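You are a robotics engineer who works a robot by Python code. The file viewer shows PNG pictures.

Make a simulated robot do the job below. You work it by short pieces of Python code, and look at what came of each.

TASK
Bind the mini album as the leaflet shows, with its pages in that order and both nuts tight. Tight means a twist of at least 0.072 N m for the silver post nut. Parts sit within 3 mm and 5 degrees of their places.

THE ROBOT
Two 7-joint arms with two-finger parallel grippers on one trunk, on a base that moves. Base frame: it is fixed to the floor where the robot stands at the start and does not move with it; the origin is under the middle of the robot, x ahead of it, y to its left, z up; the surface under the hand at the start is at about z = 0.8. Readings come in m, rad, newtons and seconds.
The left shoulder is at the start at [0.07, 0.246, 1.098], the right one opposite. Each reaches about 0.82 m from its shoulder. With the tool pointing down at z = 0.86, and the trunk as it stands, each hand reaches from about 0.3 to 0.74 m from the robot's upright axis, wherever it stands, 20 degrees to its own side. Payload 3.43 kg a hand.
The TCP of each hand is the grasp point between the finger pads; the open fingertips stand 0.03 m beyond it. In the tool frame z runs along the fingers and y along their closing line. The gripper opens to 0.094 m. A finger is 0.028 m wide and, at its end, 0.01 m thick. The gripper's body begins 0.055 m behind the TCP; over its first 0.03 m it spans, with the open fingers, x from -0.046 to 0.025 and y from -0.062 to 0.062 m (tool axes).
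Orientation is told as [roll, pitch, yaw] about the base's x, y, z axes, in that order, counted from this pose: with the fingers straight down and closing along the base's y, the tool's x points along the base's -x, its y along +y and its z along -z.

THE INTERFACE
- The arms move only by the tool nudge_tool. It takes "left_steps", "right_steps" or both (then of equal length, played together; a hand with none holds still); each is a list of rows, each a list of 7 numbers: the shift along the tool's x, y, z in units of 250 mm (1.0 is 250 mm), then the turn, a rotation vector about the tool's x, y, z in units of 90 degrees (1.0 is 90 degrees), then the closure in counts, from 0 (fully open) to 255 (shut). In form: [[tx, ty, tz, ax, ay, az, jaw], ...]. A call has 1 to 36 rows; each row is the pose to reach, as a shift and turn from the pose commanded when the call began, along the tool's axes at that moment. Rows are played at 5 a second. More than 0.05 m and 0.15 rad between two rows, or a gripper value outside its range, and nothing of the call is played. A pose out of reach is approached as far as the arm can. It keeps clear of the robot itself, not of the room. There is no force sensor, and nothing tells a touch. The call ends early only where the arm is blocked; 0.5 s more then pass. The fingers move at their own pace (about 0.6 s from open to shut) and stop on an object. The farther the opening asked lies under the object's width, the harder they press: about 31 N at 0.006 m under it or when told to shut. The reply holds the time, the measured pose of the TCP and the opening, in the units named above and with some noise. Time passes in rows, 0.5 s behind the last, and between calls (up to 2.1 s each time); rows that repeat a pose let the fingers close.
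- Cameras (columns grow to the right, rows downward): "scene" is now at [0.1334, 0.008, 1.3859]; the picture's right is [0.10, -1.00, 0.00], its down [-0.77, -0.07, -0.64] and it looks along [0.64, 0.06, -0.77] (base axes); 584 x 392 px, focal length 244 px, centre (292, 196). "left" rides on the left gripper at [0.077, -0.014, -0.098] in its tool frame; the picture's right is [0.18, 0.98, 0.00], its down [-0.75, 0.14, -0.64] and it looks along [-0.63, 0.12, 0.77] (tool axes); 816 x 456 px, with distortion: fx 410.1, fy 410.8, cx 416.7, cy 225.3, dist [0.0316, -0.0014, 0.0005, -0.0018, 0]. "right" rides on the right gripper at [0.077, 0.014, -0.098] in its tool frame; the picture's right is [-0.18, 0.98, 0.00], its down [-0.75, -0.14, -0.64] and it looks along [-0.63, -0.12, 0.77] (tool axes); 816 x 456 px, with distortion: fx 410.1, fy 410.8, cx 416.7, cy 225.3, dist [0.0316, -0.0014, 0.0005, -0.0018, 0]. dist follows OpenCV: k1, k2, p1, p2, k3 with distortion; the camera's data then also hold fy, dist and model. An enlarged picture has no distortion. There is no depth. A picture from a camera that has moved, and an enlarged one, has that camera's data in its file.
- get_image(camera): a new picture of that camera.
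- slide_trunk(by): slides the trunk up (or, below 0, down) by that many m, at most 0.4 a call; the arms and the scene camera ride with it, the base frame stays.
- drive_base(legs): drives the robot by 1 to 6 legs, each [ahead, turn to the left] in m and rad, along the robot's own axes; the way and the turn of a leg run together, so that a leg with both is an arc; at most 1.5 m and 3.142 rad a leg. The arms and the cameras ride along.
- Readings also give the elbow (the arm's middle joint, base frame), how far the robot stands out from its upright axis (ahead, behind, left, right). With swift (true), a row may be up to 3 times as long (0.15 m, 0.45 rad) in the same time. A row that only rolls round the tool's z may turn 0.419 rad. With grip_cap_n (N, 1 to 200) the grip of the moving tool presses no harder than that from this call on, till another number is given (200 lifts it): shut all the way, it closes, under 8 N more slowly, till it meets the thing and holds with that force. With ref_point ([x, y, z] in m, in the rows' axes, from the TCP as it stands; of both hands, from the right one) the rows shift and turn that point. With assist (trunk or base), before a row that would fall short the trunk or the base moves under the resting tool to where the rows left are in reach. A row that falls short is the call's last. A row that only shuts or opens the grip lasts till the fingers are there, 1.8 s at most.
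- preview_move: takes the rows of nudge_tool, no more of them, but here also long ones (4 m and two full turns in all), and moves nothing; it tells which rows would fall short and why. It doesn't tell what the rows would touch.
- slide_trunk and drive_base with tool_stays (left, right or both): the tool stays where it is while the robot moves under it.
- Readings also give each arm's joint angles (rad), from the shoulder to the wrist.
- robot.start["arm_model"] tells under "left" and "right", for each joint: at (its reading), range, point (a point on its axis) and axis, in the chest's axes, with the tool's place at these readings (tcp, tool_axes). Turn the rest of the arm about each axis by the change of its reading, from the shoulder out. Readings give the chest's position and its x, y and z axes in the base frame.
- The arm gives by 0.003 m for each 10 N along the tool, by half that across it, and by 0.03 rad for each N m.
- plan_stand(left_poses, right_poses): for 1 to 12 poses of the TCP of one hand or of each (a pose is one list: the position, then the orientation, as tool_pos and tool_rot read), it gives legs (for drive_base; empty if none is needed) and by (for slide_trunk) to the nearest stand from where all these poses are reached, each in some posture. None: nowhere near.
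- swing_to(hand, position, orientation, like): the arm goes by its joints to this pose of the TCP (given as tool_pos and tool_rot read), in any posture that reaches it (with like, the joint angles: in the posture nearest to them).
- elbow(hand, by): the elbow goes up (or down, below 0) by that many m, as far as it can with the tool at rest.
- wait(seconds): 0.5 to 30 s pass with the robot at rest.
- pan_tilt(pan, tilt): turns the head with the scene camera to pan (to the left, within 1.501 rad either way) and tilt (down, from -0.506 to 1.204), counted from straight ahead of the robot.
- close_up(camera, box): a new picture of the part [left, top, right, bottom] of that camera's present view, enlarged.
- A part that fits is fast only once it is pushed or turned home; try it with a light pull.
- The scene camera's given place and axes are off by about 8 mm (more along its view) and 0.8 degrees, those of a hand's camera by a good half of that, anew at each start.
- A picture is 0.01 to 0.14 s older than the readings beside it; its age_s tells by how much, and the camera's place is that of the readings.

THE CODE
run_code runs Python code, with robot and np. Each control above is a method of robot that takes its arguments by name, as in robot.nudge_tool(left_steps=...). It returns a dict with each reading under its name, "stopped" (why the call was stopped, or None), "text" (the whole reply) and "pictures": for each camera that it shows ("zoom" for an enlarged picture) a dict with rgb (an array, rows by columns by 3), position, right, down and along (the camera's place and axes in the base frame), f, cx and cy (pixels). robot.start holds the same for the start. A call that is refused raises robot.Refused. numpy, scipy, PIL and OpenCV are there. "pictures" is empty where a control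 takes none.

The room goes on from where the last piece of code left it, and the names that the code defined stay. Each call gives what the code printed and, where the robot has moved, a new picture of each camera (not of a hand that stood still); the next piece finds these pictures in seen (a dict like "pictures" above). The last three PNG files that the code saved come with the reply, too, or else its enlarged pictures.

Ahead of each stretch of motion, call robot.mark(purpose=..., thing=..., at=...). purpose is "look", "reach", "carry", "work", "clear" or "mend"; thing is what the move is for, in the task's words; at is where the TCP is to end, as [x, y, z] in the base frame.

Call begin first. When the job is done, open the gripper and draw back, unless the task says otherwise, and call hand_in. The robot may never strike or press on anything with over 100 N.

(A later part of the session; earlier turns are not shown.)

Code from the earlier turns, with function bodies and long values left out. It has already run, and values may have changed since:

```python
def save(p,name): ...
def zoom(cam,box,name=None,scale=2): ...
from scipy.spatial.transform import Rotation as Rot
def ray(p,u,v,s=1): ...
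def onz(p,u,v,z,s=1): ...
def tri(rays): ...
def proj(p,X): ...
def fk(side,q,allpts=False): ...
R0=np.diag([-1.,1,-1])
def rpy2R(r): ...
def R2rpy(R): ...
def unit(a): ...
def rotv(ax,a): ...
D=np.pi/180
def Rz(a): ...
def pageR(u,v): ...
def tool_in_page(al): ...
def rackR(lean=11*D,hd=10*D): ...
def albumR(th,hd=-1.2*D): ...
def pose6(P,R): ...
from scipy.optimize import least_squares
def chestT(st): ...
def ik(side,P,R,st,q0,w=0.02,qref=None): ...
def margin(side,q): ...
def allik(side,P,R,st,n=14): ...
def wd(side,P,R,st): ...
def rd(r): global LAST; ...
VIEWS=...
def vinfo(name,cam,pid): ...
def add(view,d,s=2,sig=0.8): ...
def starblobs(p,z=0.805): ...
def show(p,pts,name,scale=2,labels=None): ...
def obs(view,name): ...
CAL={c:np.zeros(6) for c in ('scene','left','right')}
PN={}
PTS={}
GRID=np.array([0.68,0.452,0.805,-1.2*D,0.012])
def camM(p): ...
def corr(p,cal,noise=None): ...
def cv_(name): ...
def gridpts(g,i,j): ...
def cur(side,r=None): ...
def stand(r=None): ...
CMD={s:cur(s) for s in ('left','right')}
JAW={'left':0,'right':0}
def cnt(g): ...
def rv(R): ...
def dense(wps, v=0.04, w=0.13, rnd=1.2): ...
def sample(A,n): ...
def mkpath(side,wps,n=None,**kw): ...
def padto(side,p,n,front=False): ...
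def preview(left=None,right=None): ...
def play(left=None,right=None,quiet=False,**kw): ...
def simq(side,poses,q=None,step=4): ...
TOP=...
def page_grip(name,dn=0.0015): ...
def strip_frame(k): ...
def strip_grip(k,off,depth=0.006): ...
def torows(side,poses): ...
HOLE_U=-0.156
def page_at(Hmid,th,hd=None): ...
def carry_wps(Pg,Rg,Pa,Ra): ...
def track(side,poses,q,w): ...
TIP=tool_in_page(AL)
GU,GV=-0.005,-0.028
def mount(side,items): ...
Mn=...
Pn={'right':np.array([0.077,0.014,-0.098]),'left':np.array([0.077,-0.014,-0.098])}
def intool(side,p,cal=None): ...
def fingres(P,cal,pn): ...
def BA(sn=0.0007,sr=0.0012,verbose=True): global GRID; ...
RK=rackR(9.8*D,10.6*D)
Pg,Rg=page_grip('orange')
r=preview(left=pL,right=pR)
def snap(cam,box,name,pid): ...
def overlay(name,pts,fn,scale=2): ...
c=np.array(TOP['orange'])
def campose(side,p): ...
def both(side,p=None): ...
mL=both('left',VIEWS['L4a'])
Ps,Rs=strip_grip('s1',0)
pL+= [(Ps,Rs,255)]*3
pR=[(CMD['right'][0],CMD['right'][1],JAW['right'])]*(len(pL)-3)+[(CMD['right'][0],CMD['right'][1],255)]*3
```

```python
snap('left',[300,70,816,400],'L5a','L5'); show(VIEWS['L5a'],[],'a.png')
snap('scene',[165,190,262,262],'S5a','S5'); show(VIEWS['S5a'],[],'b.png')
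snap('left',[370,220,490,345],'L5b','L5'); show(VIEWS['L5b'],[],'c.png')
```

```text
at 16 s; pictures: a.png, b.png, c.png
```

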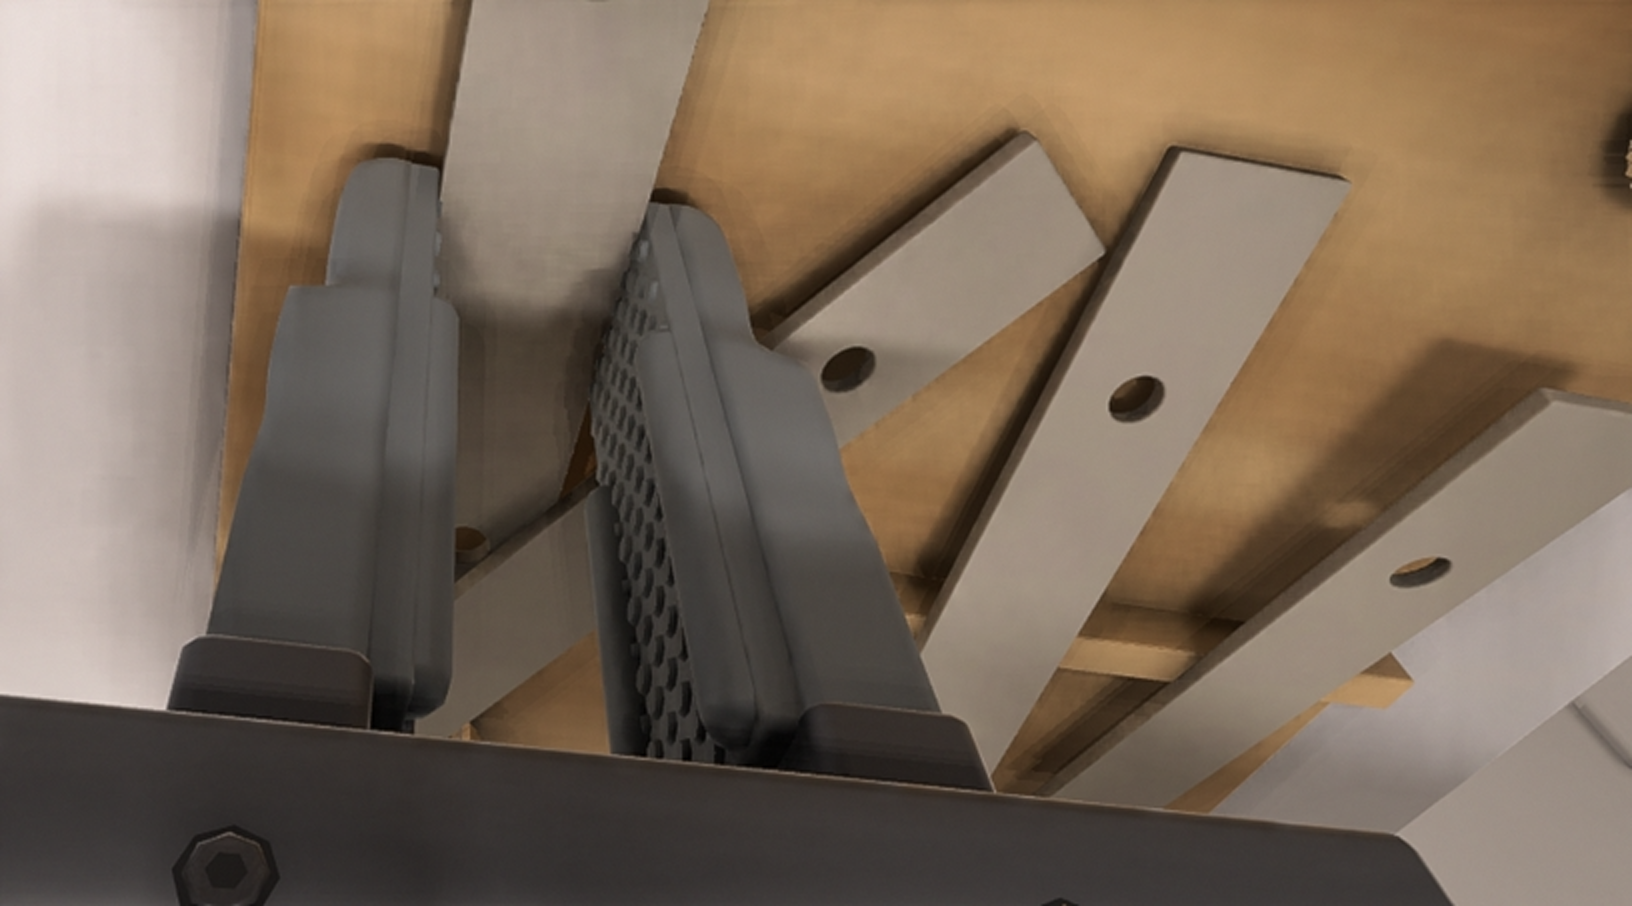

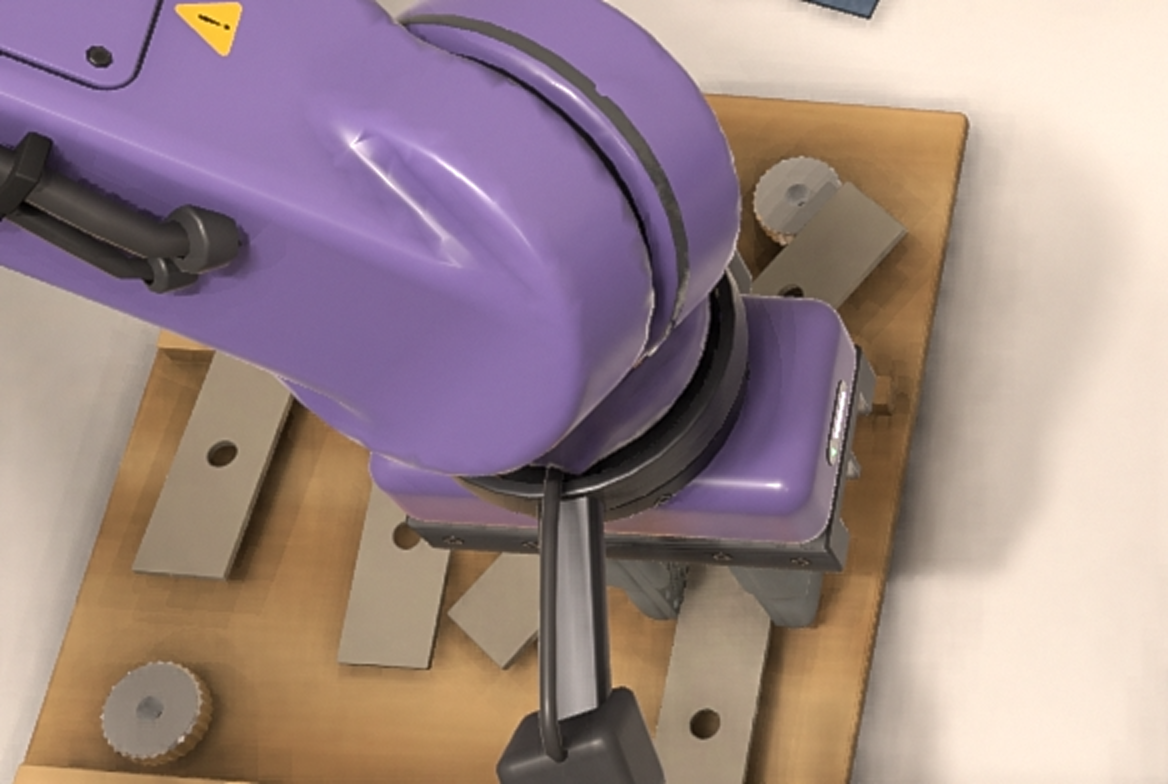

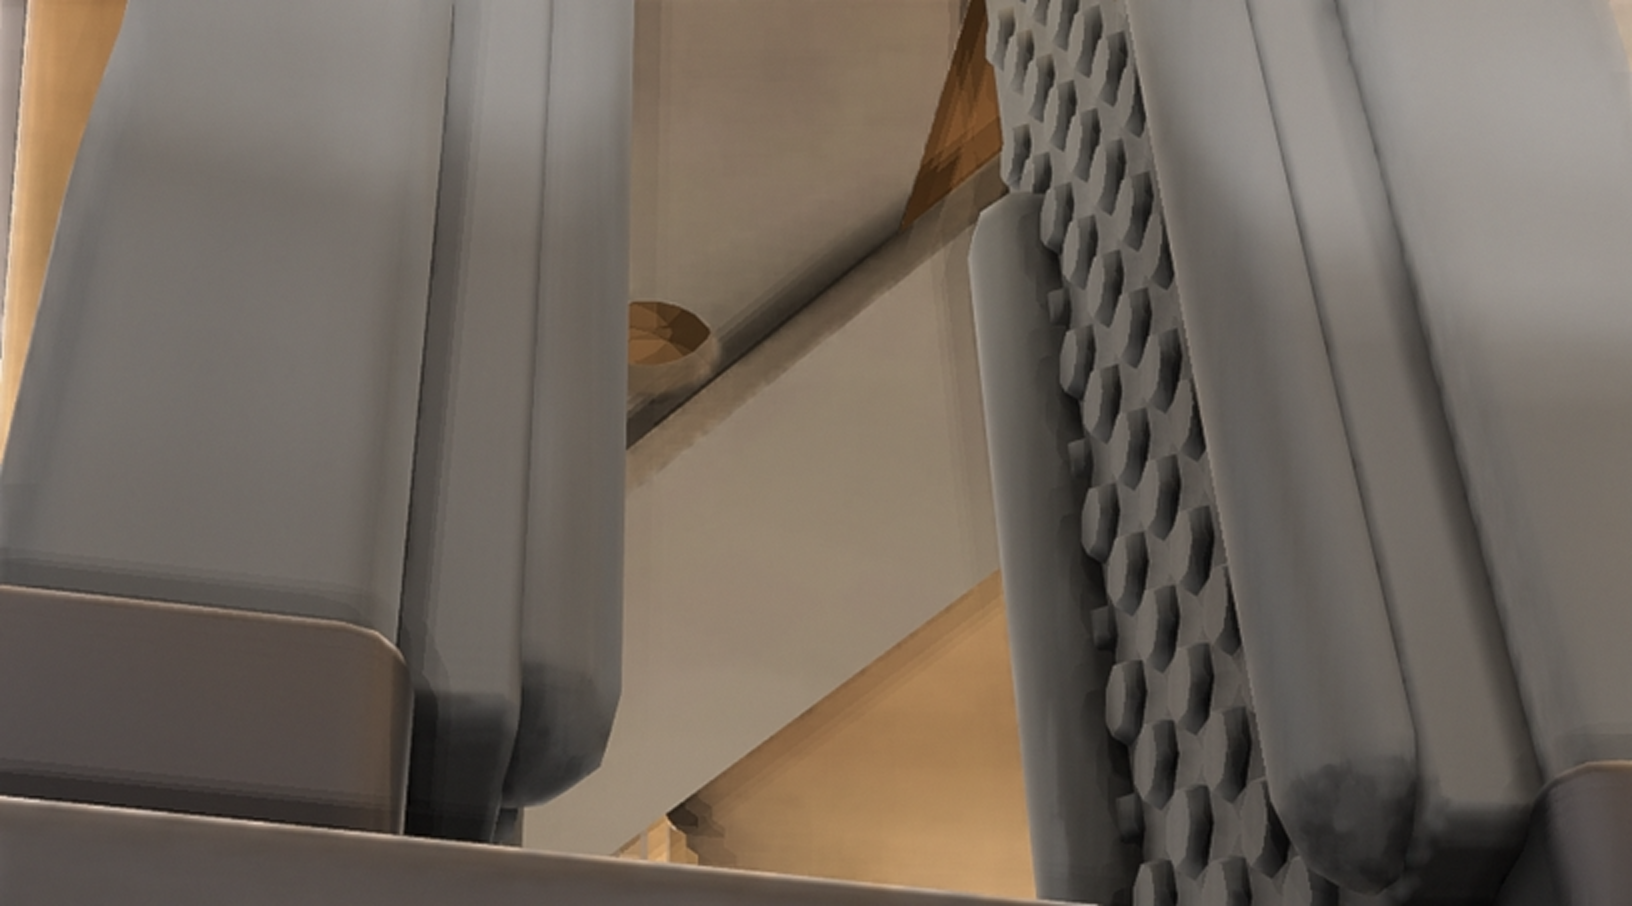

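```python
SL={'f':[.042,0,0],'n':[-.042,0,0],'fl':[.078,.012,0],'fr':[.078,-.012,0],'nl':[-.078,.012,0],'nr':[-.078,-.012,0]}
for k in ('s1','s2','s3','s4'):
    c,F=strip_frame(k); print(k,c,np.round(R2rpy(F@R0)/D,1),{n:np.round(F.T@(PTS[k+'_'+n]-c)*1000,1).tolist() for n in SL})
def fitrigid(model,observ,c0,F0,prior=None):
    # observ: list of (picture, name, u, v) in 2x pixels
    def f(x):
        F=F0@Rot.from_rotvec(x[3:]).as_matrix(); c=c0+x[:3]
        r=[(proj(p,c+F@np.array(model[k]))[0]-np.array([u,v])/2) for p,k,u,v in observ]
        if prior is not None: r.append(x/np.array(prior))
        return np.concatenate(r)
    s=least_squares(f,np.zeros(6),x_scale=[.001]*3+[.01]*3); x=s.x
    return c0+x[:3],F0@Rot.from_rotvec(x[3:]).as_matrix(),np.round(s.fun,1)
c,F=strip_frame('s2'); pl,ps=cv_('L5a'),corr(VIEWS['S5a'],CAL['scene'],PN['S2'])
c2,F2,e=fitrigid(SL,[(pl,'nr',1032,138),(pl,'nl',1103,254),(pl,'n',848,368),(ps,'fl',849,181),(ps,'fr',907,231),(ps,'nl',447,614),(ps,'nr',503,666)],c,Rz(-30*D)@F,prior=[.1,.1,.1,.02,1,1])
print(c2,R2rpy(F2@R0)/D,e)
c1,F1=strip_frame('s1')
for a in np.linspace(-0.02,0.078,8): print(np.round(F1.T@(c2+F2@[a,-.012,-.002]-c1)*1000,1))
```

```text
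s1 [0.499  0.2674 0.8218] [ 0.  -0.  11.9] {'f': [41.9, -0.0, 0.0], 'n': [-41.9, 0.0, -0.0], 'fl': [75.4, 12.1, 0.2], 'fr': [75.6, -11.8, -0.3], 'nl': [-76.1, 11.4, 0.2], 'nr': [-75.7, -12.2, -0.3]}
s2 [0.5323 0.3167 0.8212] [-0.  -7.1 12.7] {'f': [42.0, -0.0, 0.0], 'n': [-42.0, -0.0, 0.0], 'fl': [75.7, 11.8, 0.1], 'fr': [75.6, -11.7, -0.0], 'nl': [-75.9, 11.1, 1.3], 'nr': [-75.4, -11.7, -1.2]}
s3 [0.5252 0.3638 0.8215] [ 0.  -7.1 13.5] {'f': [42.0, -0.0, 0.0], 'n': [-42.0, -0.0, 0.0], 'fl': [75.8, 11.7, 0.1], 'fr': [75.7, -11.8, -0.4], 'nl': [-75.5, 11.8, -0.7], 'nr': [-75.8, -12.3, 0.2]}
s4 [0.5302 0.4146 0.8216] [ 0.   7.2 10.6] {'f': [42.0, 0.0, 0.0], 'n': [-42.0, 0.0, 0.0], 'fl': [75.7, 12.0, -0.1], 'fr': [76.3, -11.5, -1.3], 'nl': [-75.6, 11.5, -0.3], 'nr': [-75.8, -12.2, 0.0]}
[0.5376 0.3013 0.8109] [ -2.5939  -0.6434 -22.3548] [-1.5 -0.1  5.5 -1.8 -4.2 -4.1  0.7 -1.7  2.6 -3.8 -3.8 -3.8 -0.6 -2.6  0.1 -0.2 -0.1 -2.6  0.1 -0.1]
[ 21.4  26.5 -12.6]
[ 33.   18.6 -12.5]
[ 44.6  10.8 -12.3]
[ 56.2   2.9 -12.2]
[ 67.7  -5.  -12. ]
[ 79.3 -12.8 -11.9]
[ 90.9 -20.7 -11.7]
[102.5 -28.6 -11.5]
at 16 s; pictures: none, as the robot has not moved
```

```python
SL={'f':[.042,0,0],'n':[-.042,0,0],'fl':[.076,.0119,0],'fr':[.076,-.0119,0],'nl':[-.076,.0119,0],'nr':[-.076,-.0119,0]}
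add('L5a',{'s3_n':(1136,398),'s3_nr':(1180,152),'s3_nl':(1351,183),'s4_n':(1420,571)})
pl=cv_('L5a'); print(proj(pl,np.array([PTS[k] for k in ('s3_n','s3_nr','s3_nl','s4_n')]))*2)
print(proj(ps,np.array([PTS[k] for k in ('nut1','nut2','s4_n','s3_nl','s3_nr','bo_fr','s1_n')]))*2)
c2,F2,e=fitrigid(SL,[(pl,'nr',1032,138),(pl,'nl',1103,254),(pl,'n',848,368),(ps,'fl',849,181),(ps,'fr',907,231),(ps,'nl',447,614),(ps,'nr',503,666)],c,Rz(-30*D)@F,prior=[.1,.1,.1,.02,1,1])
print(c2,R2rpy(F2@R0)/D,e)
for a in np.linspace(-0.02,0.076,7): print(np.round(F1.T@(c2+F2@[a,-.012,-.002]-c1)*1000,1))
```

```text
[[1128.8522  387.3296]
 [1159.9018  142.3782]
 [1332.0708  168.5182]
 [1420.1004  560.2123]]
[[796.702  194.9759]
 [149.2069 708.1895]
 [221.5651 453.7782]
 [346.8798 662.9243]
 [438.7001 666.6028]
 [967.516  113.6519]
 [707.389  723.4532]]
[0.5335 0.2971 0.8214] [ -2.7228  -6.3342 -24.611 ] [-0.9 -1.5  2.8  0.1 -0.4 -2.3  0.7 -1.6  1.8 -2.  -1.  -3.7  0.5 -1.1  0.  -0.2  0.  -3.1  0.  -0.1]
[16.8 24.  -4.1]
[29.6 14.6 -2.3]
[42.4  5.1 -0.6]
[55.2 -4.3  1.2]
[ 68.  -13.8   2.9]
[ 80.8 -23.3   4.7]
[ 93.6 -32.7   6.4]
at 16 s; pictures: none, as the robot has not moved
```

```python
s0=corr(VIEWS['S0'],CAL['scene'],PN['S0']); s2=corr(VIEWS['scene_2'],CAL['scene'],PN['S2']); l2=corr(VIEWS['left_2'],CAL['left'],PN['L2'])
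LF_tl=tri([ray(s0,246,63),ray(s2,281,72),ray(l2,117,239)]); LF_bl=tri([ray(s0,254,159),ray(s2,279,170),ray(l2,195,7)]); LF_tr=tri([ray(s0,376,60),ray(s2,437,79)])
print(LF_tl,LF_bl,LF_tr)
LFo=LF_bl[0]; a=unit(LF_tr[0]-LF_tl[0]); b=unit(LF_tl[0]-LFo); b=unit(b-a*(a@b)); LFR=np.stack([a,b,np.cross(a,b)],1)
BOXES={'leaflet':(LFo,LFR,[0,0,-0.01],[np.linalg.norm(LF_tr[0]-LF_tl[0]),np.linalg.norm(LF_tl[0]-LFo),0]),
 'table':(np.zeros(3),np.eye(3),[0.3,-1,0.7],[1.1,0.62,0.801]),'tray':(np.zeros(3),np.eye(3),[0.44,-0.11,0.8],[0.655,0.137,0.828]),
 'board':(PTS['bo_fr']*[1,1,0],Rz(10.6*D),[-0.26,0,0.8],[0,0.21,0.832])}
for k in ('orange','yellow','blue','pink','green','cover'): BOXES[k]=(np.array(TOP[k]),RK,[-.18 if k=='cover' else -.168,-.08,-.001],[0 if k=='cover' else .011,.08,.005])
BOXES['stain']=(np.array(TOP['blue'])-0.043*np.array([np.cos(10.6*D),np.sin(10.6*D),0]),RK,[-.168,-.08,-.001],[.011,.08,.005])
BOXES['rack']=(PTS['rb_nl']*[1,1,0],Rz(10.6*D),[0,-0.17,0.8],[0.315,0,0.838])
def grid3(lo,hi,n=5): return np.array(np.meshgrid(*[np.linspace(l,h,n) for l,h in zip(lo,hi)])).reshape(3,-1).T
def handpts(side,gap):
    sg=1 if side=='right' else -1; hw=max(0.05,gap/2+0.02)
    return np.r_[grid3([-.014,gap/2,.005],[.014,gap/2+.011,.03],3),grid3([-.014,-gap/2-.011,.005],[.014,-gap/2,.03],3),grid3([-.014,-gap/2-.017,-.055],[.014,gap/2+.017,.005],3),grid3([-.046,-hw,-.085],[.025,hw,-.055]),grid3([-.046,-.046,-.13],[.03,.046,-.085],3),grid3([-.04,-.04,-.23],[.04,.04,-.13],3),grid3([.06,sg*.014-.02,-.13],[.11,sg*.014+.02,-.085],3)]
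def clear(poses,pts,skip=()):
    out={}
    for i,(P,R,j) in enumerate(poses):
        X=P+pts@R.T
        for k,(o,B,lo,hi) in BOXES.items():
            if k in skip: continue
            Y=(X-o)@B; d=np.linalg.norm(np.maximum(0,np.maximum(np.array(lo)-Y,Y-np.array(hi))),axis=1).min()
            if k not in out or d<out[k][0]: out[k]=(round(float(d),3),i)
    return {k:v for k,v in out.items() if v[0]<0.06}
def pagepts(L=0.168,W=0.076): return (grid3([-L,-W,0],[0,W,0.002],7)-[GU,GV,0.0015])@TIP
PM=(PTS['postN']+PTS['postF'])/2; d=PTS['postF']-PTS['postN']; ALB_HD=GRID[3]; print(PM,np.linalg.norm(d),np.arctan2(d[1],d[0]),ALB_HD)
TH=15*D
Pa,Ra=page_at(PM+[0,0,0.025],TH)
def carry_wps(Pg,Rg,Pa,Ra):
    u,v=RK[:,0],RK[:,1]
    P1=Pg+u*0.05; P2=Pg+u*0.075+v*0.185
    d=rv(Rg.T@Ra); Rm=Rg@Rot.from_rotvec(d*0.6).as_matrix()
    P3=np.array([Pa[0]-0.05,0.17,1.03])
    return [(P1,Rg,255,0.5),(P2,Rg,255),(P3,Rm,255),(Pa+[0,-0.025,0.025],Ra,255),(Pa,Ra,255,0.5)]
pR=mkpath('right',carry_wps(*CMD['right'],Pa,Ra))
print(len(pR),'page',clear(pR,pagepts(),('orange',)),'\nhand',clear(pR,handpts('right',0.006),('orange',)))
print([clear([p],pagepts(),('orange','table')).get('rack') for p in pR[:10]])
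P0,R0l=CMD['left']; Pb=P0+F1@[-0.030,-0.018,0.0008]
WAIT=np.array([0.69,0.545,0.99]); RW=Rz(ALB_HD)@R0
pL=mkpath('left',[(Pb,R0l,255,0.18)],rnd=0.6); sv=CMD['left']; CMD['left']=(Pb,R0l)
pL+=mkpath('left',[(Pb+[0,0,0.035],R0l,255,0.4),(np.array([0.56,0.37,0.95]),R0l,255),(WAIT,RW,255)],n=len(pR)-len(pL)); CMD['left']=sv
preview(left=pL,right=pR);
```

```text
(array([0.9265, 0.2277, 1.0657]), [np.float64(0.0028457444071296563), np.float64(0.001355271158547719), np.float64(0.001629158809220422)]) (array([0.7786, 0.2006, 0.8053]), [np.float64(0.000977050056642354), np.float64(0.002566915197870847), np.float64(0.0018364431457200381)]) (array([ 1.0199, -0.1881,  1.0606]), [np.float64(0.0014737499630836186), np.float64(0.0014737499630835785)])
[0.7525 0.4625 0.8437] 0.0837749141436653 -0.030564792827363935 -0.02911000104074235
27 page {'table': (0.015, 0), 'tray': (0.03, 1), 'yellow': (0.039, 0), 'pink': (0.037, 0), 'rack': (0.0, 0)} 
hand {'board': (0.048, 26), 'yellow': (0.02, 1), 'blue': (0.051, 0), 'pink': (0.019, 2), 'green': (0.033, 0)}
[(0.0, 0), (0.0, 0), (0.012, 0), (0.026, 0), (0.033, 0), (0.038, 0), (0.043, 0), (0.049, 0), None, None]
preview 27 rows: every row is in reach
at 16 s; pictures: scene
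```

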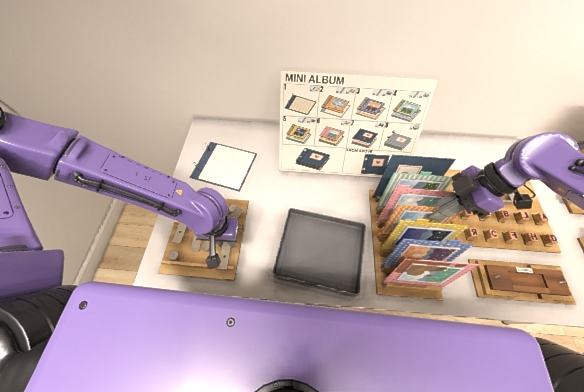

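```python
pL=mkpath('left',[(Pb,R0l,255,0.18)],rnd=0.6)
Pg0,Rg0=CMD['right']
pR=mkpath('right',[(Pg0+RK[:,0]*0.045,Rg0,255,0.3)],n=len(pL))
robot.mark(purpose='carry',thing='orange page and first spacer strip',at=[float(x) for x in Pa])
play(left=pL,right=pR)
```

```text
left t 17.9 pos [0.4721 0.2472 0.8467] err mm [-1.2  3.6  0.1] rot mrad [3.2 4.3 3. ] gap 0.0225 q [ 1.83  0.76  0.55  2.4  -1.84 -1.04  2.06] el [0.4502, 0.4982, 1.26]
right t 17.9 pos [ 0.6779 -0.2364  1.0197] err mm [-0.7  0.5 -0.1] rot mrad [-4.1  4.8  3.8] gap 0.0057 q [ 1.97  1.49  1.05  1.98 -0.61 -1.7  -0.62] el [0.4408, -0.4851, 1.232]
at 18 s; pictures: scene, right, left
```

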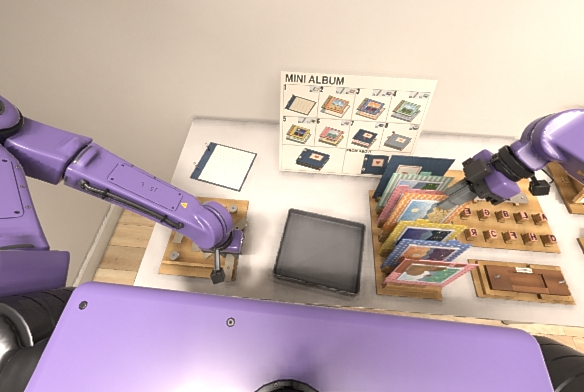

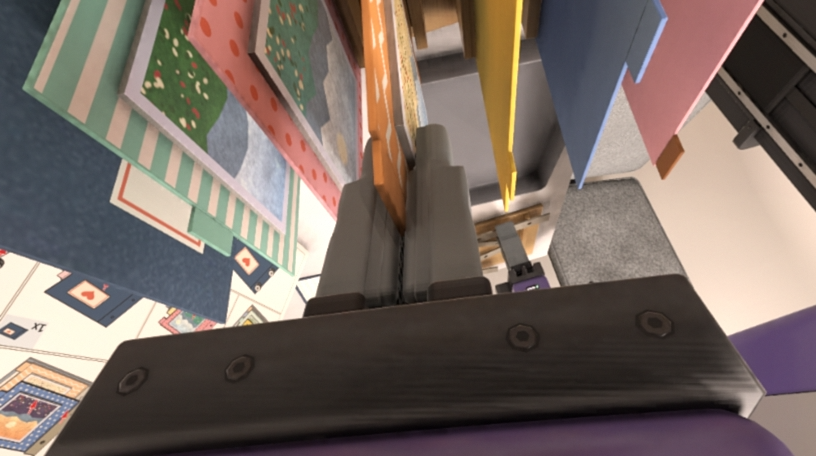

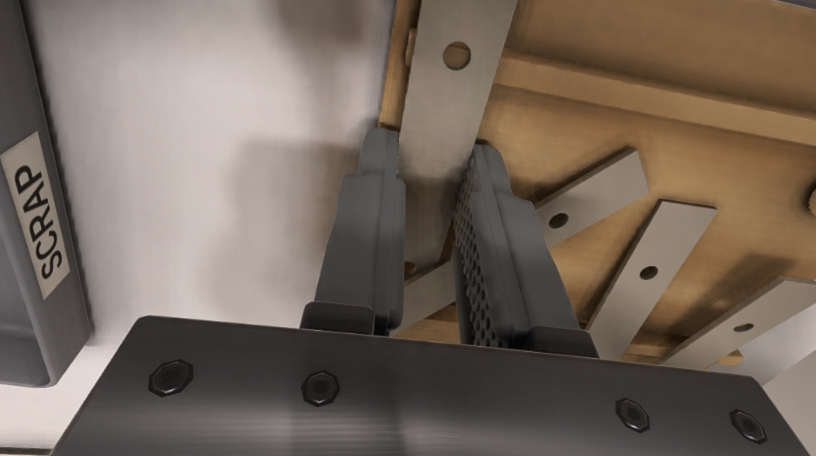

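```python
snap('left',[350,100,760,370],'L6a','L6'); show(VIEWS['L6a'],[],'a.png')
snap('scene',[165,200,262,285],'S6a','S6'); show(VIEWS['S6a'],[],'b.png')
snap('right',[455,190,575,290],'R6a','R6'); show(VIEWS['R6a'],[],'c.png')
both('left',VIEWS['L6a']); both('right',VIEWS['R6a']);
```

```text
left reading-cmd [-1.2  3.6  0.1] [3.2 4.3 3. ] cam-cmd [ 0.2  3.5 -0.5] [1.7 3.9 3.5]
right reading-cmd [-0.7  0.5 -0.1] [-4.1  4.8  3.8] cam-cmd [-1.5  1.3  1. ] [-3.   3.   5.6]
at 18 s; pictures: a.png, b.png, c.png
```

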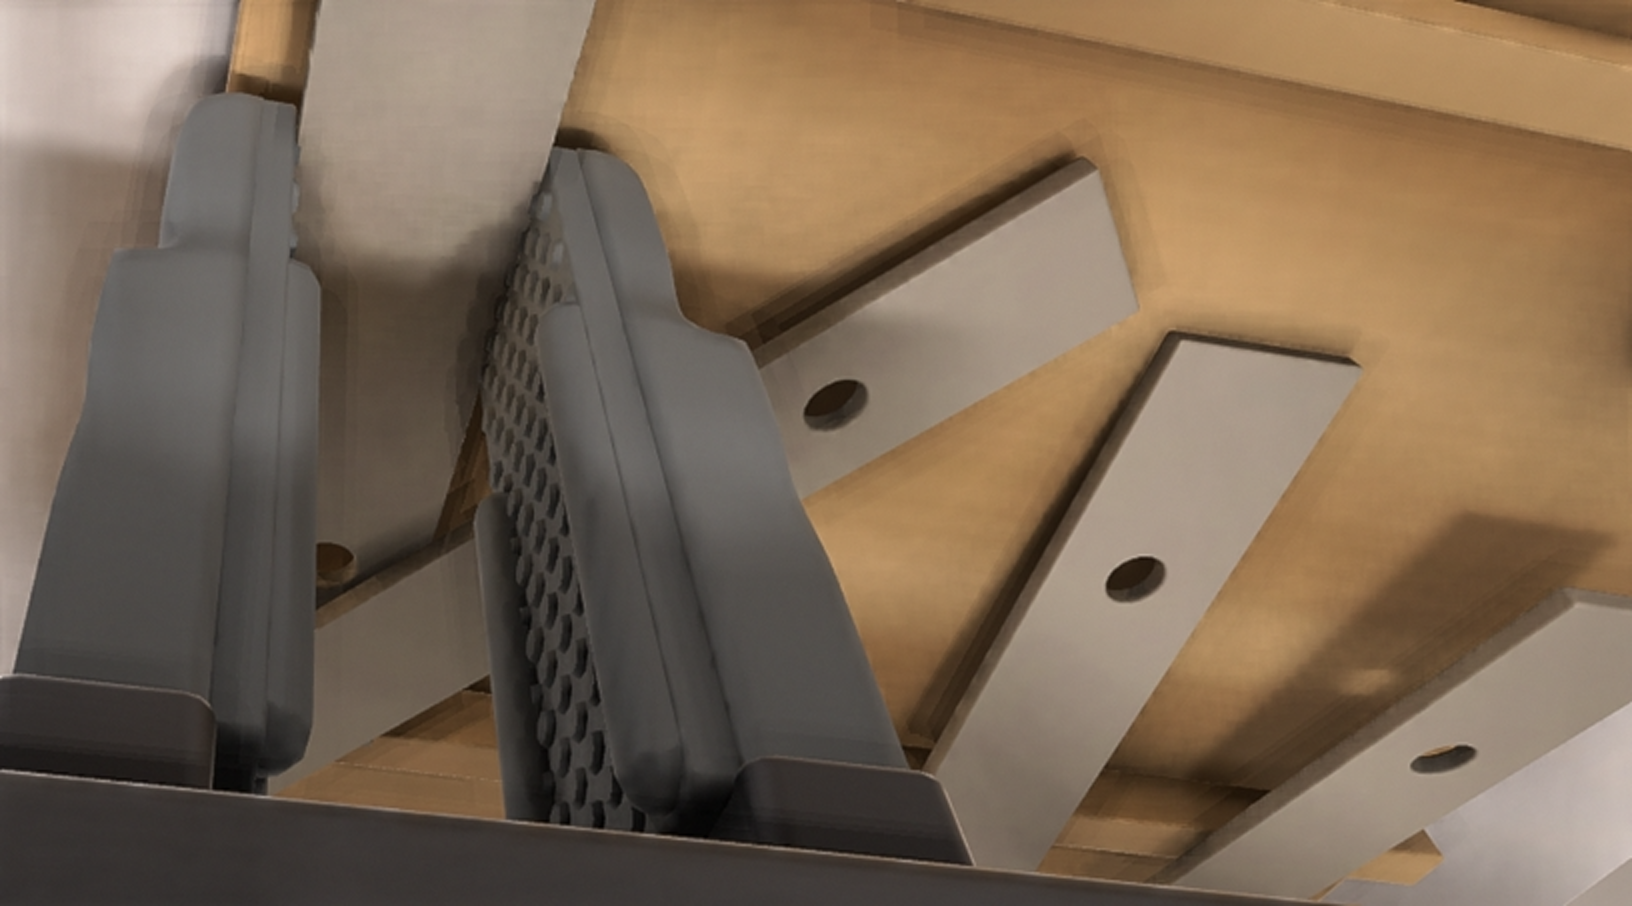

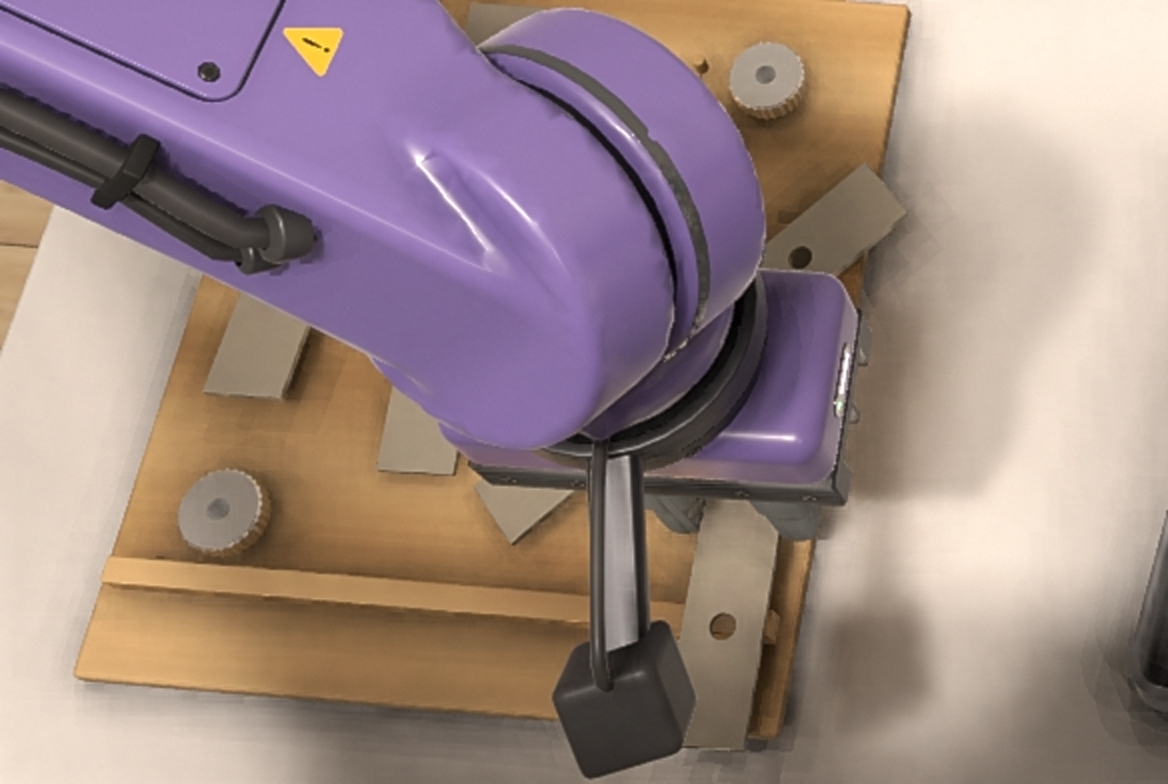

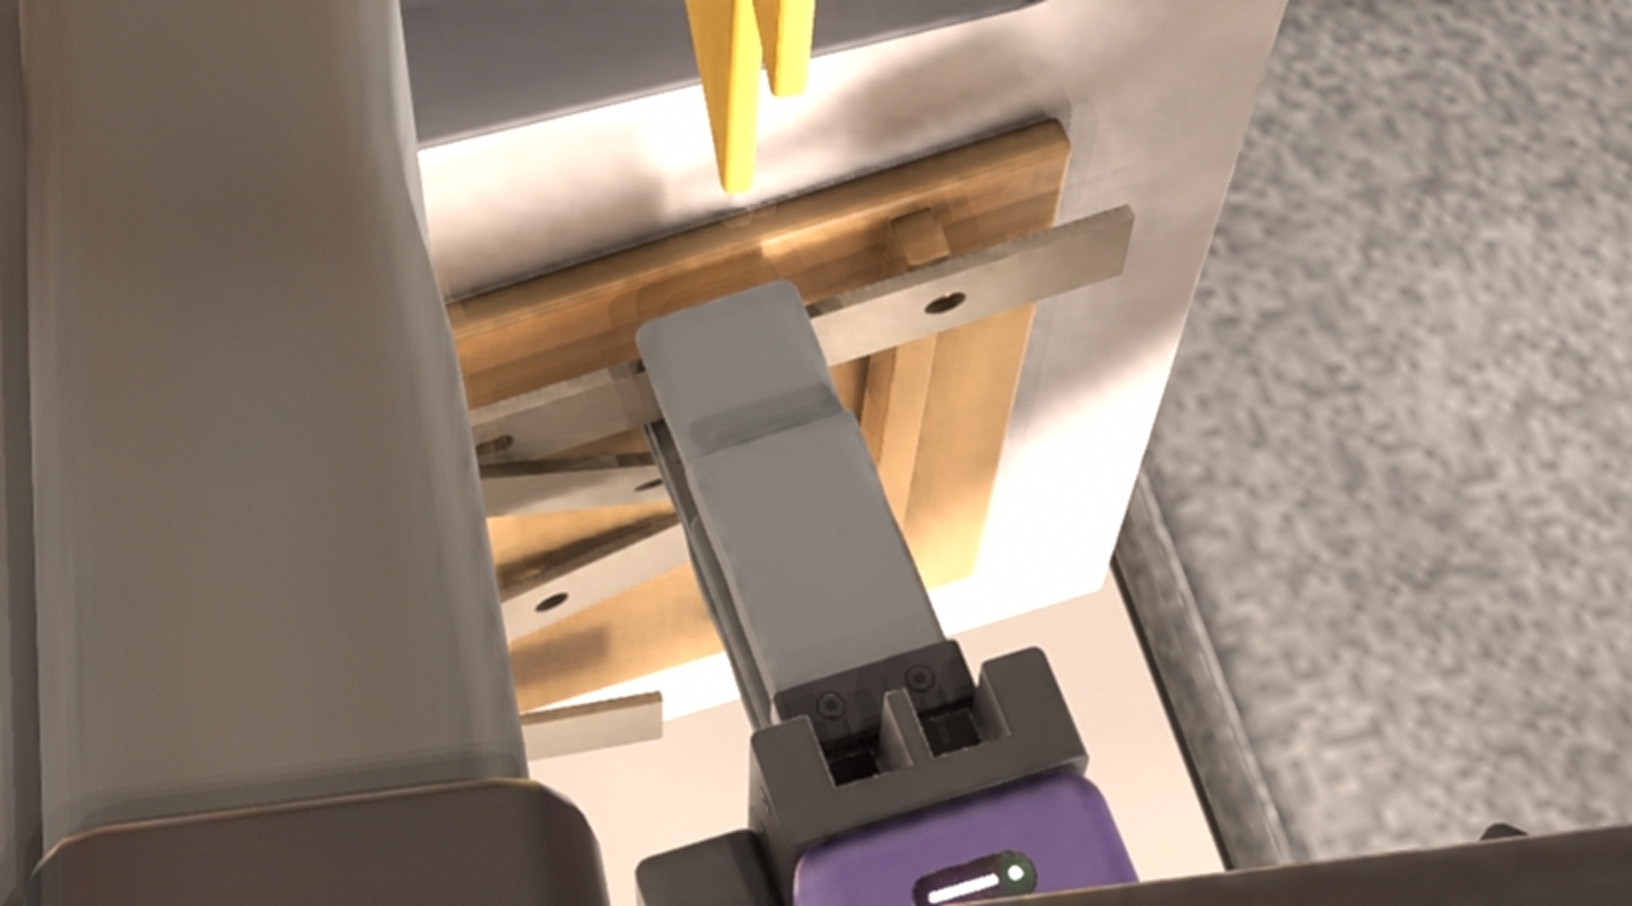

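```python
pl=cv_('L6a'); ps=corr(VIEWS['S6a'],CAL['scene'],PN['S2'])
print(proj(ps,np.array([PTS[k] for k in ('nut1','nut2','bo_fr')]))*2)
c2,F2,e=fitrigid(SL,[(pl,'nr',1097,169),(pl,'nl',1139,308),(pl,'n',835,404),(ps,'fl',865,164),(ps,'fr',907,212),(ps,'f',800,257),(ps,'nl',474,488),(ps,'nr',513,542)],c2,F2,prior=[.1,.1,.1,.1,1,1])
print(c2,R2rpy(F2@R0)/D,e)
c3,F3=strip_frame('s3')
c3,F3,e=fitrigid(SL,[(pl,'nr',1180,340),(pl,'nl',1361,367),(pl,'n',1135,578),(ps,'nl',378,469),(ps,'nr',454,474)],c3,F3,prior=[.005,.005,.001,.005,.005,.1]); print(c3,R2rpy(F3@R0)/D,e)
zl=cv_('zL2'); sb=cv_('S2b')
for nm,p,uv in (('far rail fr',zl,(184,411)),('far rail nr',zl,(177,363)),('far rail fl',zl,(1421,398)),('far rail nl',zl,(1424,350)),('far fr S',sb,(847,298)),('far nr S',sb,(843,318)),('near fr',sb,(779,650)),('near nr',sb,(776,672)),('near fl',sb,(169,598)),('near nl',sb,(162,618))):
    X=onz(p,*uv,0.8198,2); print(nm,X)
Pl,Rl=campose('left',VIEWS['L6a'])
pt=intool('left',VIEWS['L6a'])
for nm,uv in (('cross',(440,545)),):
    o,d=ray(pt,*uv,2); print(o+d*(0.024-o[2])/d[2])
RAIL_nr=onz(zl,177,363,0.8198,2); RAIL_nl=onz(zl,1424,350,0.8198,2); NR_fr=onz(sb,779,650,0.8198,2)
print('in held strip frame:',[np.round(F1.T@(X-(Pl-[0,0,.024]))*1e3,1) for X in (RAIL_nr,NR_fr,c2,c2+F2@[.076,0,0],c2+F2@[-.076,0,0])])
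print('rail corner in strip2 frame',F2.T@(RAIL_nr-c2))
```

```text
[[764.9947  74.4775]
 [217.6742 508.5098]
 [909.4046   5.6561]]
[0.5084 0.2783 0.8228] [ -7.9207  -6.9286 -33.6949] [ 0.6 -0.9  0.2 -0.2 -1.5 -0.   0.4 -1.2  0.2 -0.5  0.4 -0.1 -0.9 -1.4 -1.9  0.1 -0.3 -0.2  0.  -1.1  0.  -0.2]
[0.5254 0.3647 0.8214] [ 0.0514 -7.124  12.179 ] [-1.2 -0.6  1.1 -0.3 -0.6  0.7 -1.3  0.1 -0.6 -0.3  0.   0.2 -0.1 -0.4  0.1 -0.2]
far rail fr [0.5579 0.2486 0.8198]
far rail nr [0.5505 0.2475 0.8198]
far rail fl [0.5211 0.4443 0.8198]
far rail nl [0.5138 0.4425 0.8198]
far fr S [0.5575 0.2476 0.8198]
far nr S [0.5503 0.2464 0.8198]
near fr [0.4397 0.2262 0.8198]
near nr [0.4331 0.2246 0.8198]
near fl [0.4034 0.4211 0.8198]
near nl [0.3971 0.42   0.8198]
[-0.0369  0.0129  0.024 ]
in held strip frame: [array([ 75.4, -15.4,  -2.4]), array([-37.4, -13.4,  -2.3]), array([40.6, 23.4,  0.7]), array([ 93.4, -30.4,   9.8]), array([-12.2,  77.3,  -8.5])]
rail corner in strip2 frame [ 0.0514 -0.0011 -0.0095]
at 18 s; pictures: none, as the robot has not moved
```

```python
mP,mR_=both('left',VIEWS['L6a'])
CMD['left']=(CMD['left'][0]+np.array([-0.0003,0.0018,-0.0002]),Rot.from_rotvec([0.002,0.0035,0.003]).as_matrix()@CMD['left'][1])
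Fh=Rz(R2rpy(mR_)[2]); C0=np.r_[mP[:2],0.8218]
def strip_pose(dx,dy,pitch,zend):
    Fs=Fh@rotv([0,1,0],pitch)
    end=C0+Fh@[0.076+dx,dy,0]; end[2]=zend           # far end, underside
    C=end-Fs@[0.076,0,-0.002]
    under=(C+Fs@[(-0.0374-dx)/np.cos(pitch),0,-0.002])[2]
    return C+Fs@[0,0,0.0232],Fs@R0,under
a=strip_pose(-0.004,0.006,0.3*D,0.8205); b=strip_pose(-0.004,0.006,6.2*D,0.8083); c=strip_pose(-0.016,0.002,7.2*D,0.8083); d=strip_pose(-0.017,-0.028,7.3*D,0.8085)
print([np.round(x[2],4) for x in (a,b,c,d)],[x[0] for x in (a,b,c,d)])
pL=mkpath('left',[(a[0],a[1],255,0.12),(b[0],b[1],255,0.25),(c[0],c[1],255,0.12),(d[0],d[1],255,0.2)],rnd=0.5)
r=preview(left=pL)
if 'every row' in r['text']:
    robot.mark(purpose='mend',thing='first spacer strip, from under the second',at=[float(x) for x in d[0]])
    play(left=pL)
```

```text
left reading-cmd [-1.2  3.6  0.1] [3.2 4.3 3. ] cam-cmd [ 0.2  3.5 -0.5] [1.7 3.9 3.5]
[np.float64(0.8211), np.float64(0.8201), np.float64(0.8205), np.float64(0.8208)] [array([0.4678, 0.2522, 0.8461]), array([0.4708, 0.2528, 0.8416]), array([0.4604, 0.2465, 0.8428]), array([0.4658, 0.217 , 0.8432])]
preview 13 rows: every row is in reach
left t 20.9 pos [0.4647 0.2162 0.8421] err mm [-1.1 -0.8 -1.1] rot mrad [ 1.  -9.4  1.9] gap 0.0225 q [ 1.8   0.63  0.61  2.34 -1.66 -0.98  2.01] el [0.4745, 0.4689, 1.261]
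at 21 s; pictures: scene, left
```

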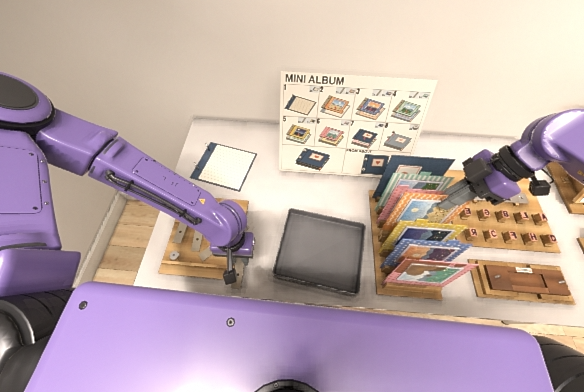

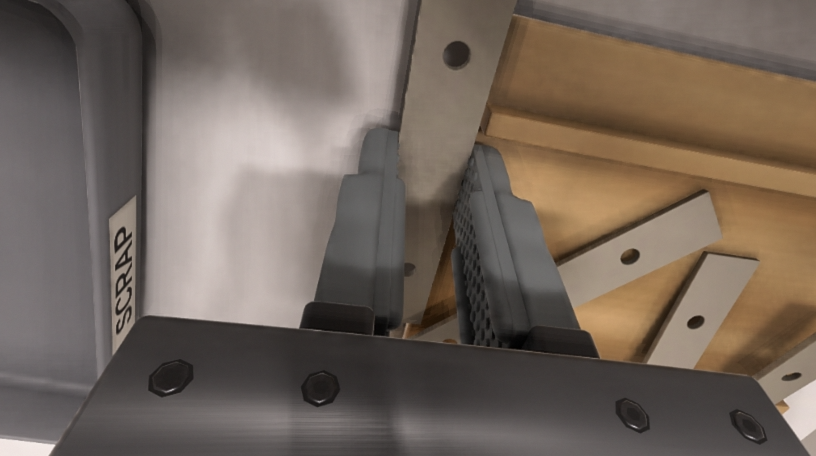

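```python
snap('left',[380,150,790,380],'L7a','L7'); show(VIEWS['L7a'],[],'a.png')
P0,R0l=CMD['left']
pL=mkpath('left',[(P0+[0,0,0.04],R0l,255,0.4),(np.array([0.56,0.39,0.955]),Rz(6*D)@R0,255),(WAIT,RW,255)])
pR=mkpath('right',carry_wps(Pg0,Rg0,Pa,Ra)[1:])
print(len(pL),len(pR),'page',clear(pR,pagepts(),('orange',)),'\nhand',clear(pR,handpts('right',0.006),('orange',)))
r=preview(left=pL,right=pR)
if 'every row' in r['text']:
    robot.mark(purpose='carry',thing='orange page and first spacer strip',at=[float(x) for x in Pa])
    play(left=pL,right=pR)
```

```text
16 25 page {'table': (0.058, 0), 'tray': (0.036, 1), 'yellow': (0.039, 0), 'pink': (0.037, 0), 'rack': (0.021, 0)} 
hand {'board': (0.048, 24), 'yellow': (0.026, 0), 'pink': (0.022, 0)}
preview 25 rows: every row is in reach
left t 26.4 pos [0.6887 0.5454 0.9885] err mm [-1.3  0.4 -1.5] rot mrad [-2.1 -4.9  3.1] gap 0.0225 q [ 2.13  1.03  0.64  1.45 -0.82 -1.4   0.43] el [0.372, 0.5339, 1.2953]
right t 26.4 pos [0.7215 0.3181 0.9069] err mm [ 1.2  0.2 -2.4] rot mrad [-0.2 -3.7  1.5] gap 0.0057 q [ 1.19 -0.    1.18  1.24 -0.82  0.56  0.31] el [0.5998, -0.1425, 1.1089]
at 26 s; pictures: scene, right, left, a.png
```

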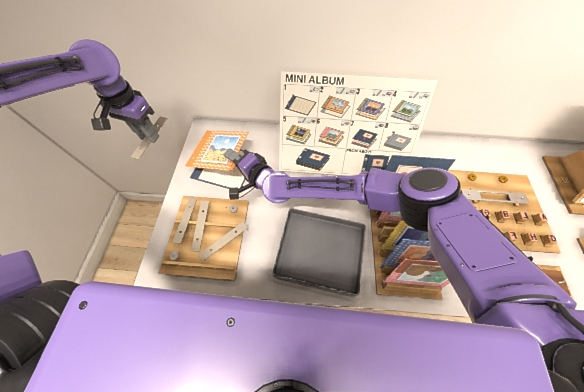

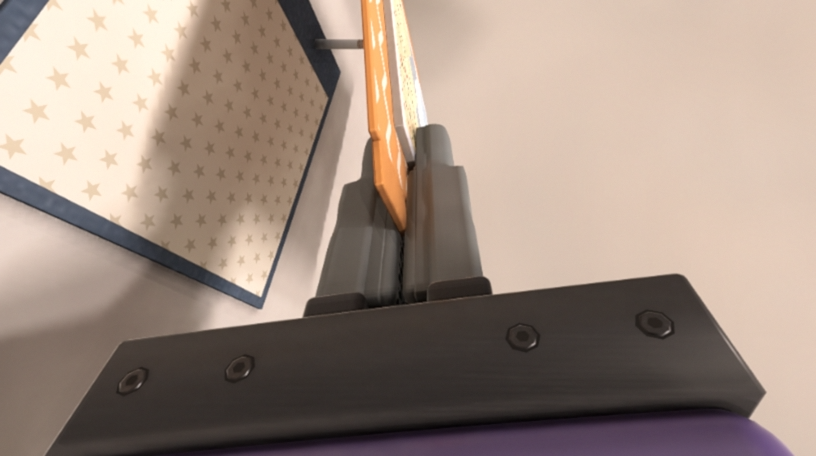

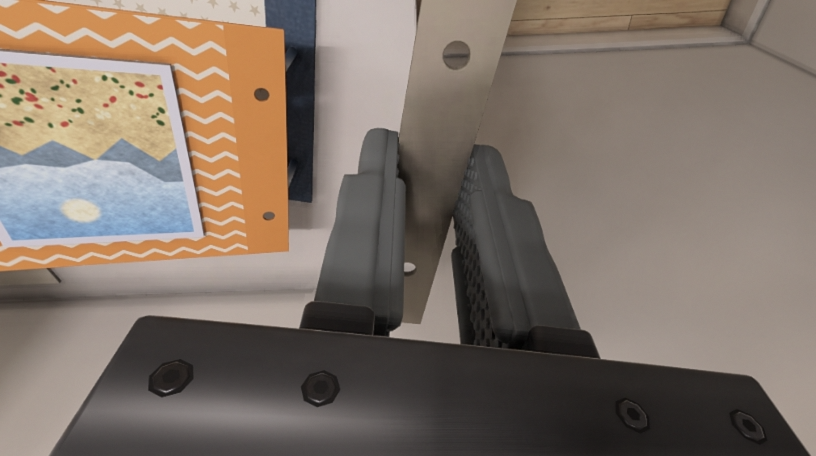

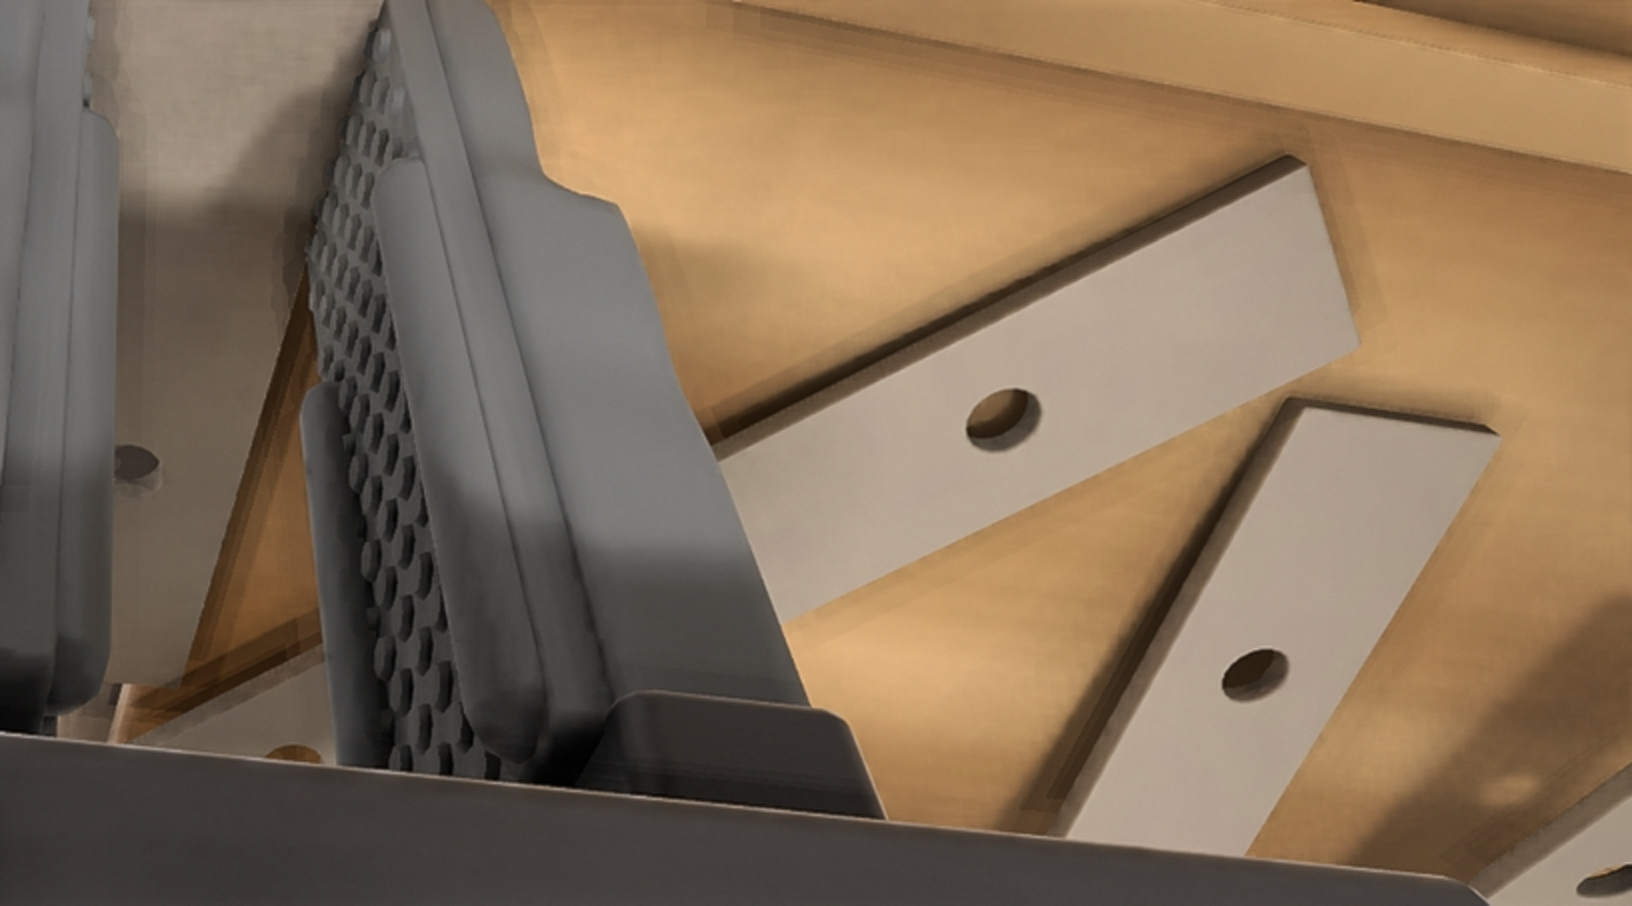

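```python
snap('left',[90,0,400,270],'L8a','L8'); snap('scene',[178,120,268,195],'S8a','S8'); snap('right',[0,0,460,320],'R8a','R8')
both('left',VIEWS['L8a']); both('right',VIEWS['R8a'])
PN['S8']=PN['S2'].copy()
for n in ('S8a','S2a'): print(VIEWS[n]['position'],VIEWS[n]['along'],VIEWS[n]['right'])
Pr,Rr_=campose('right',VIEWS['R8a'])
def pagept(P,R,uvn): return P+R@TIP.T@(np.array(uvn)-[GU,GV,0.0015])
mk={k:PTS[k] for k in ('bc_nl','bc_fl','bc_nr','bc_fr','pa_nl','pa_fr','pa_nr','postN','postF')}
mk.update({'bN':PTS['postN']*[1,1,0]+[0,0,.8037],'bF':PTS['postF']*[1,1,0]+[0,0,.8037],'hN':pagept(Pr,Rr_,[HOLE_U,-.042,.001]),'hF':pagept(Pr,Rr_,[HOLE_U,.042,.001])})
print(overlay('L8a',mk,'a.png'));print(overlay('S8a',mk,'b.png'));print(overlay('R8a',mk,'c.png'))
```

```text
left reading-cmd [-1.3  0.4 -1.5] [-2.1 -4.9  3.1] cam-cmd [ 0.3  0.4 -0.6] [-0.8 -5.4  4.2]
right reading-cmd [ 1.2  0.2 -2.4] [-0.2 -3.7  1.5] cam-cmd [ 1.3  0.8 -1.9] [ 1.3 -3.8 -2.1]
[0.3493 0.0456 1.4986] [ 0.4396  0.1176 -0.8905] [ 0.2587 -0.966   0.0001]
[0.3478 0.0449 1.4995] [ 0.4405  0.1181 -0.89  ] [ 0.2587 -0.9659 -0.0001]
{'bc_nl': [1039.5, -32.8], 'bc_fl': [1022.4, 677.0], 'bc_nr': [-88.1, -259.3], 'bc_fr': [242.8, 567.7], 'pa_nl': [863.8, -31.5], 'pa_fr': [260.4, 553.0], 'pa_nr': [-35.9, -209.3], 'postN': [909.3, 245.4], 'postF': [921.9, 640.2], 'bN': [961.8, 170.3], 'bF': [964.5, 539.6], 'hN': [877.9, 312.2], 'hF': [896.8, 720.8]}
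{'bc_nl': [234.0, 604.6], 'bc_fl': [454.7, 229.4], 'bc_nr': [760.4, 750.6], 'bc_fr': [942.6, 353.8], 'pa_nl': [327.1, 612.2], 'pa_fr': [919.8, 361.1], 'pa_nr': [749.3, 729.2], 'postN': [285.3, 447.6], 'postF': [406.8, 244.6], 'bN': [328.0, 519.9], 'bF': [442.8, 322.3], 'hN': [256.9, 395.4], 'hF': [383.1, 188.6]}
{'bc_nl': [592.4, -632.7], 'bc_fl': [963.4, 208.0], 'bc_nr': [-229.5, 436.7], 'bc_fr': [741.4, 881.1], 'pa_nl': [541.9, -468.8], 'pa_fr': [740.4, 846.2], 'pa_nr': [-100.2, 417.5], 'postN': [925.5, -295.2], 'postF': [1060.3, 131.6], 'bN': [702.3, -275.7], 'bF': [894.7, 131.4], 'hN': [1075.4, -299.8], 'hF': [1169.5, 135.1]}
at 26 s; pictures: a.png, b.png, c.png
```

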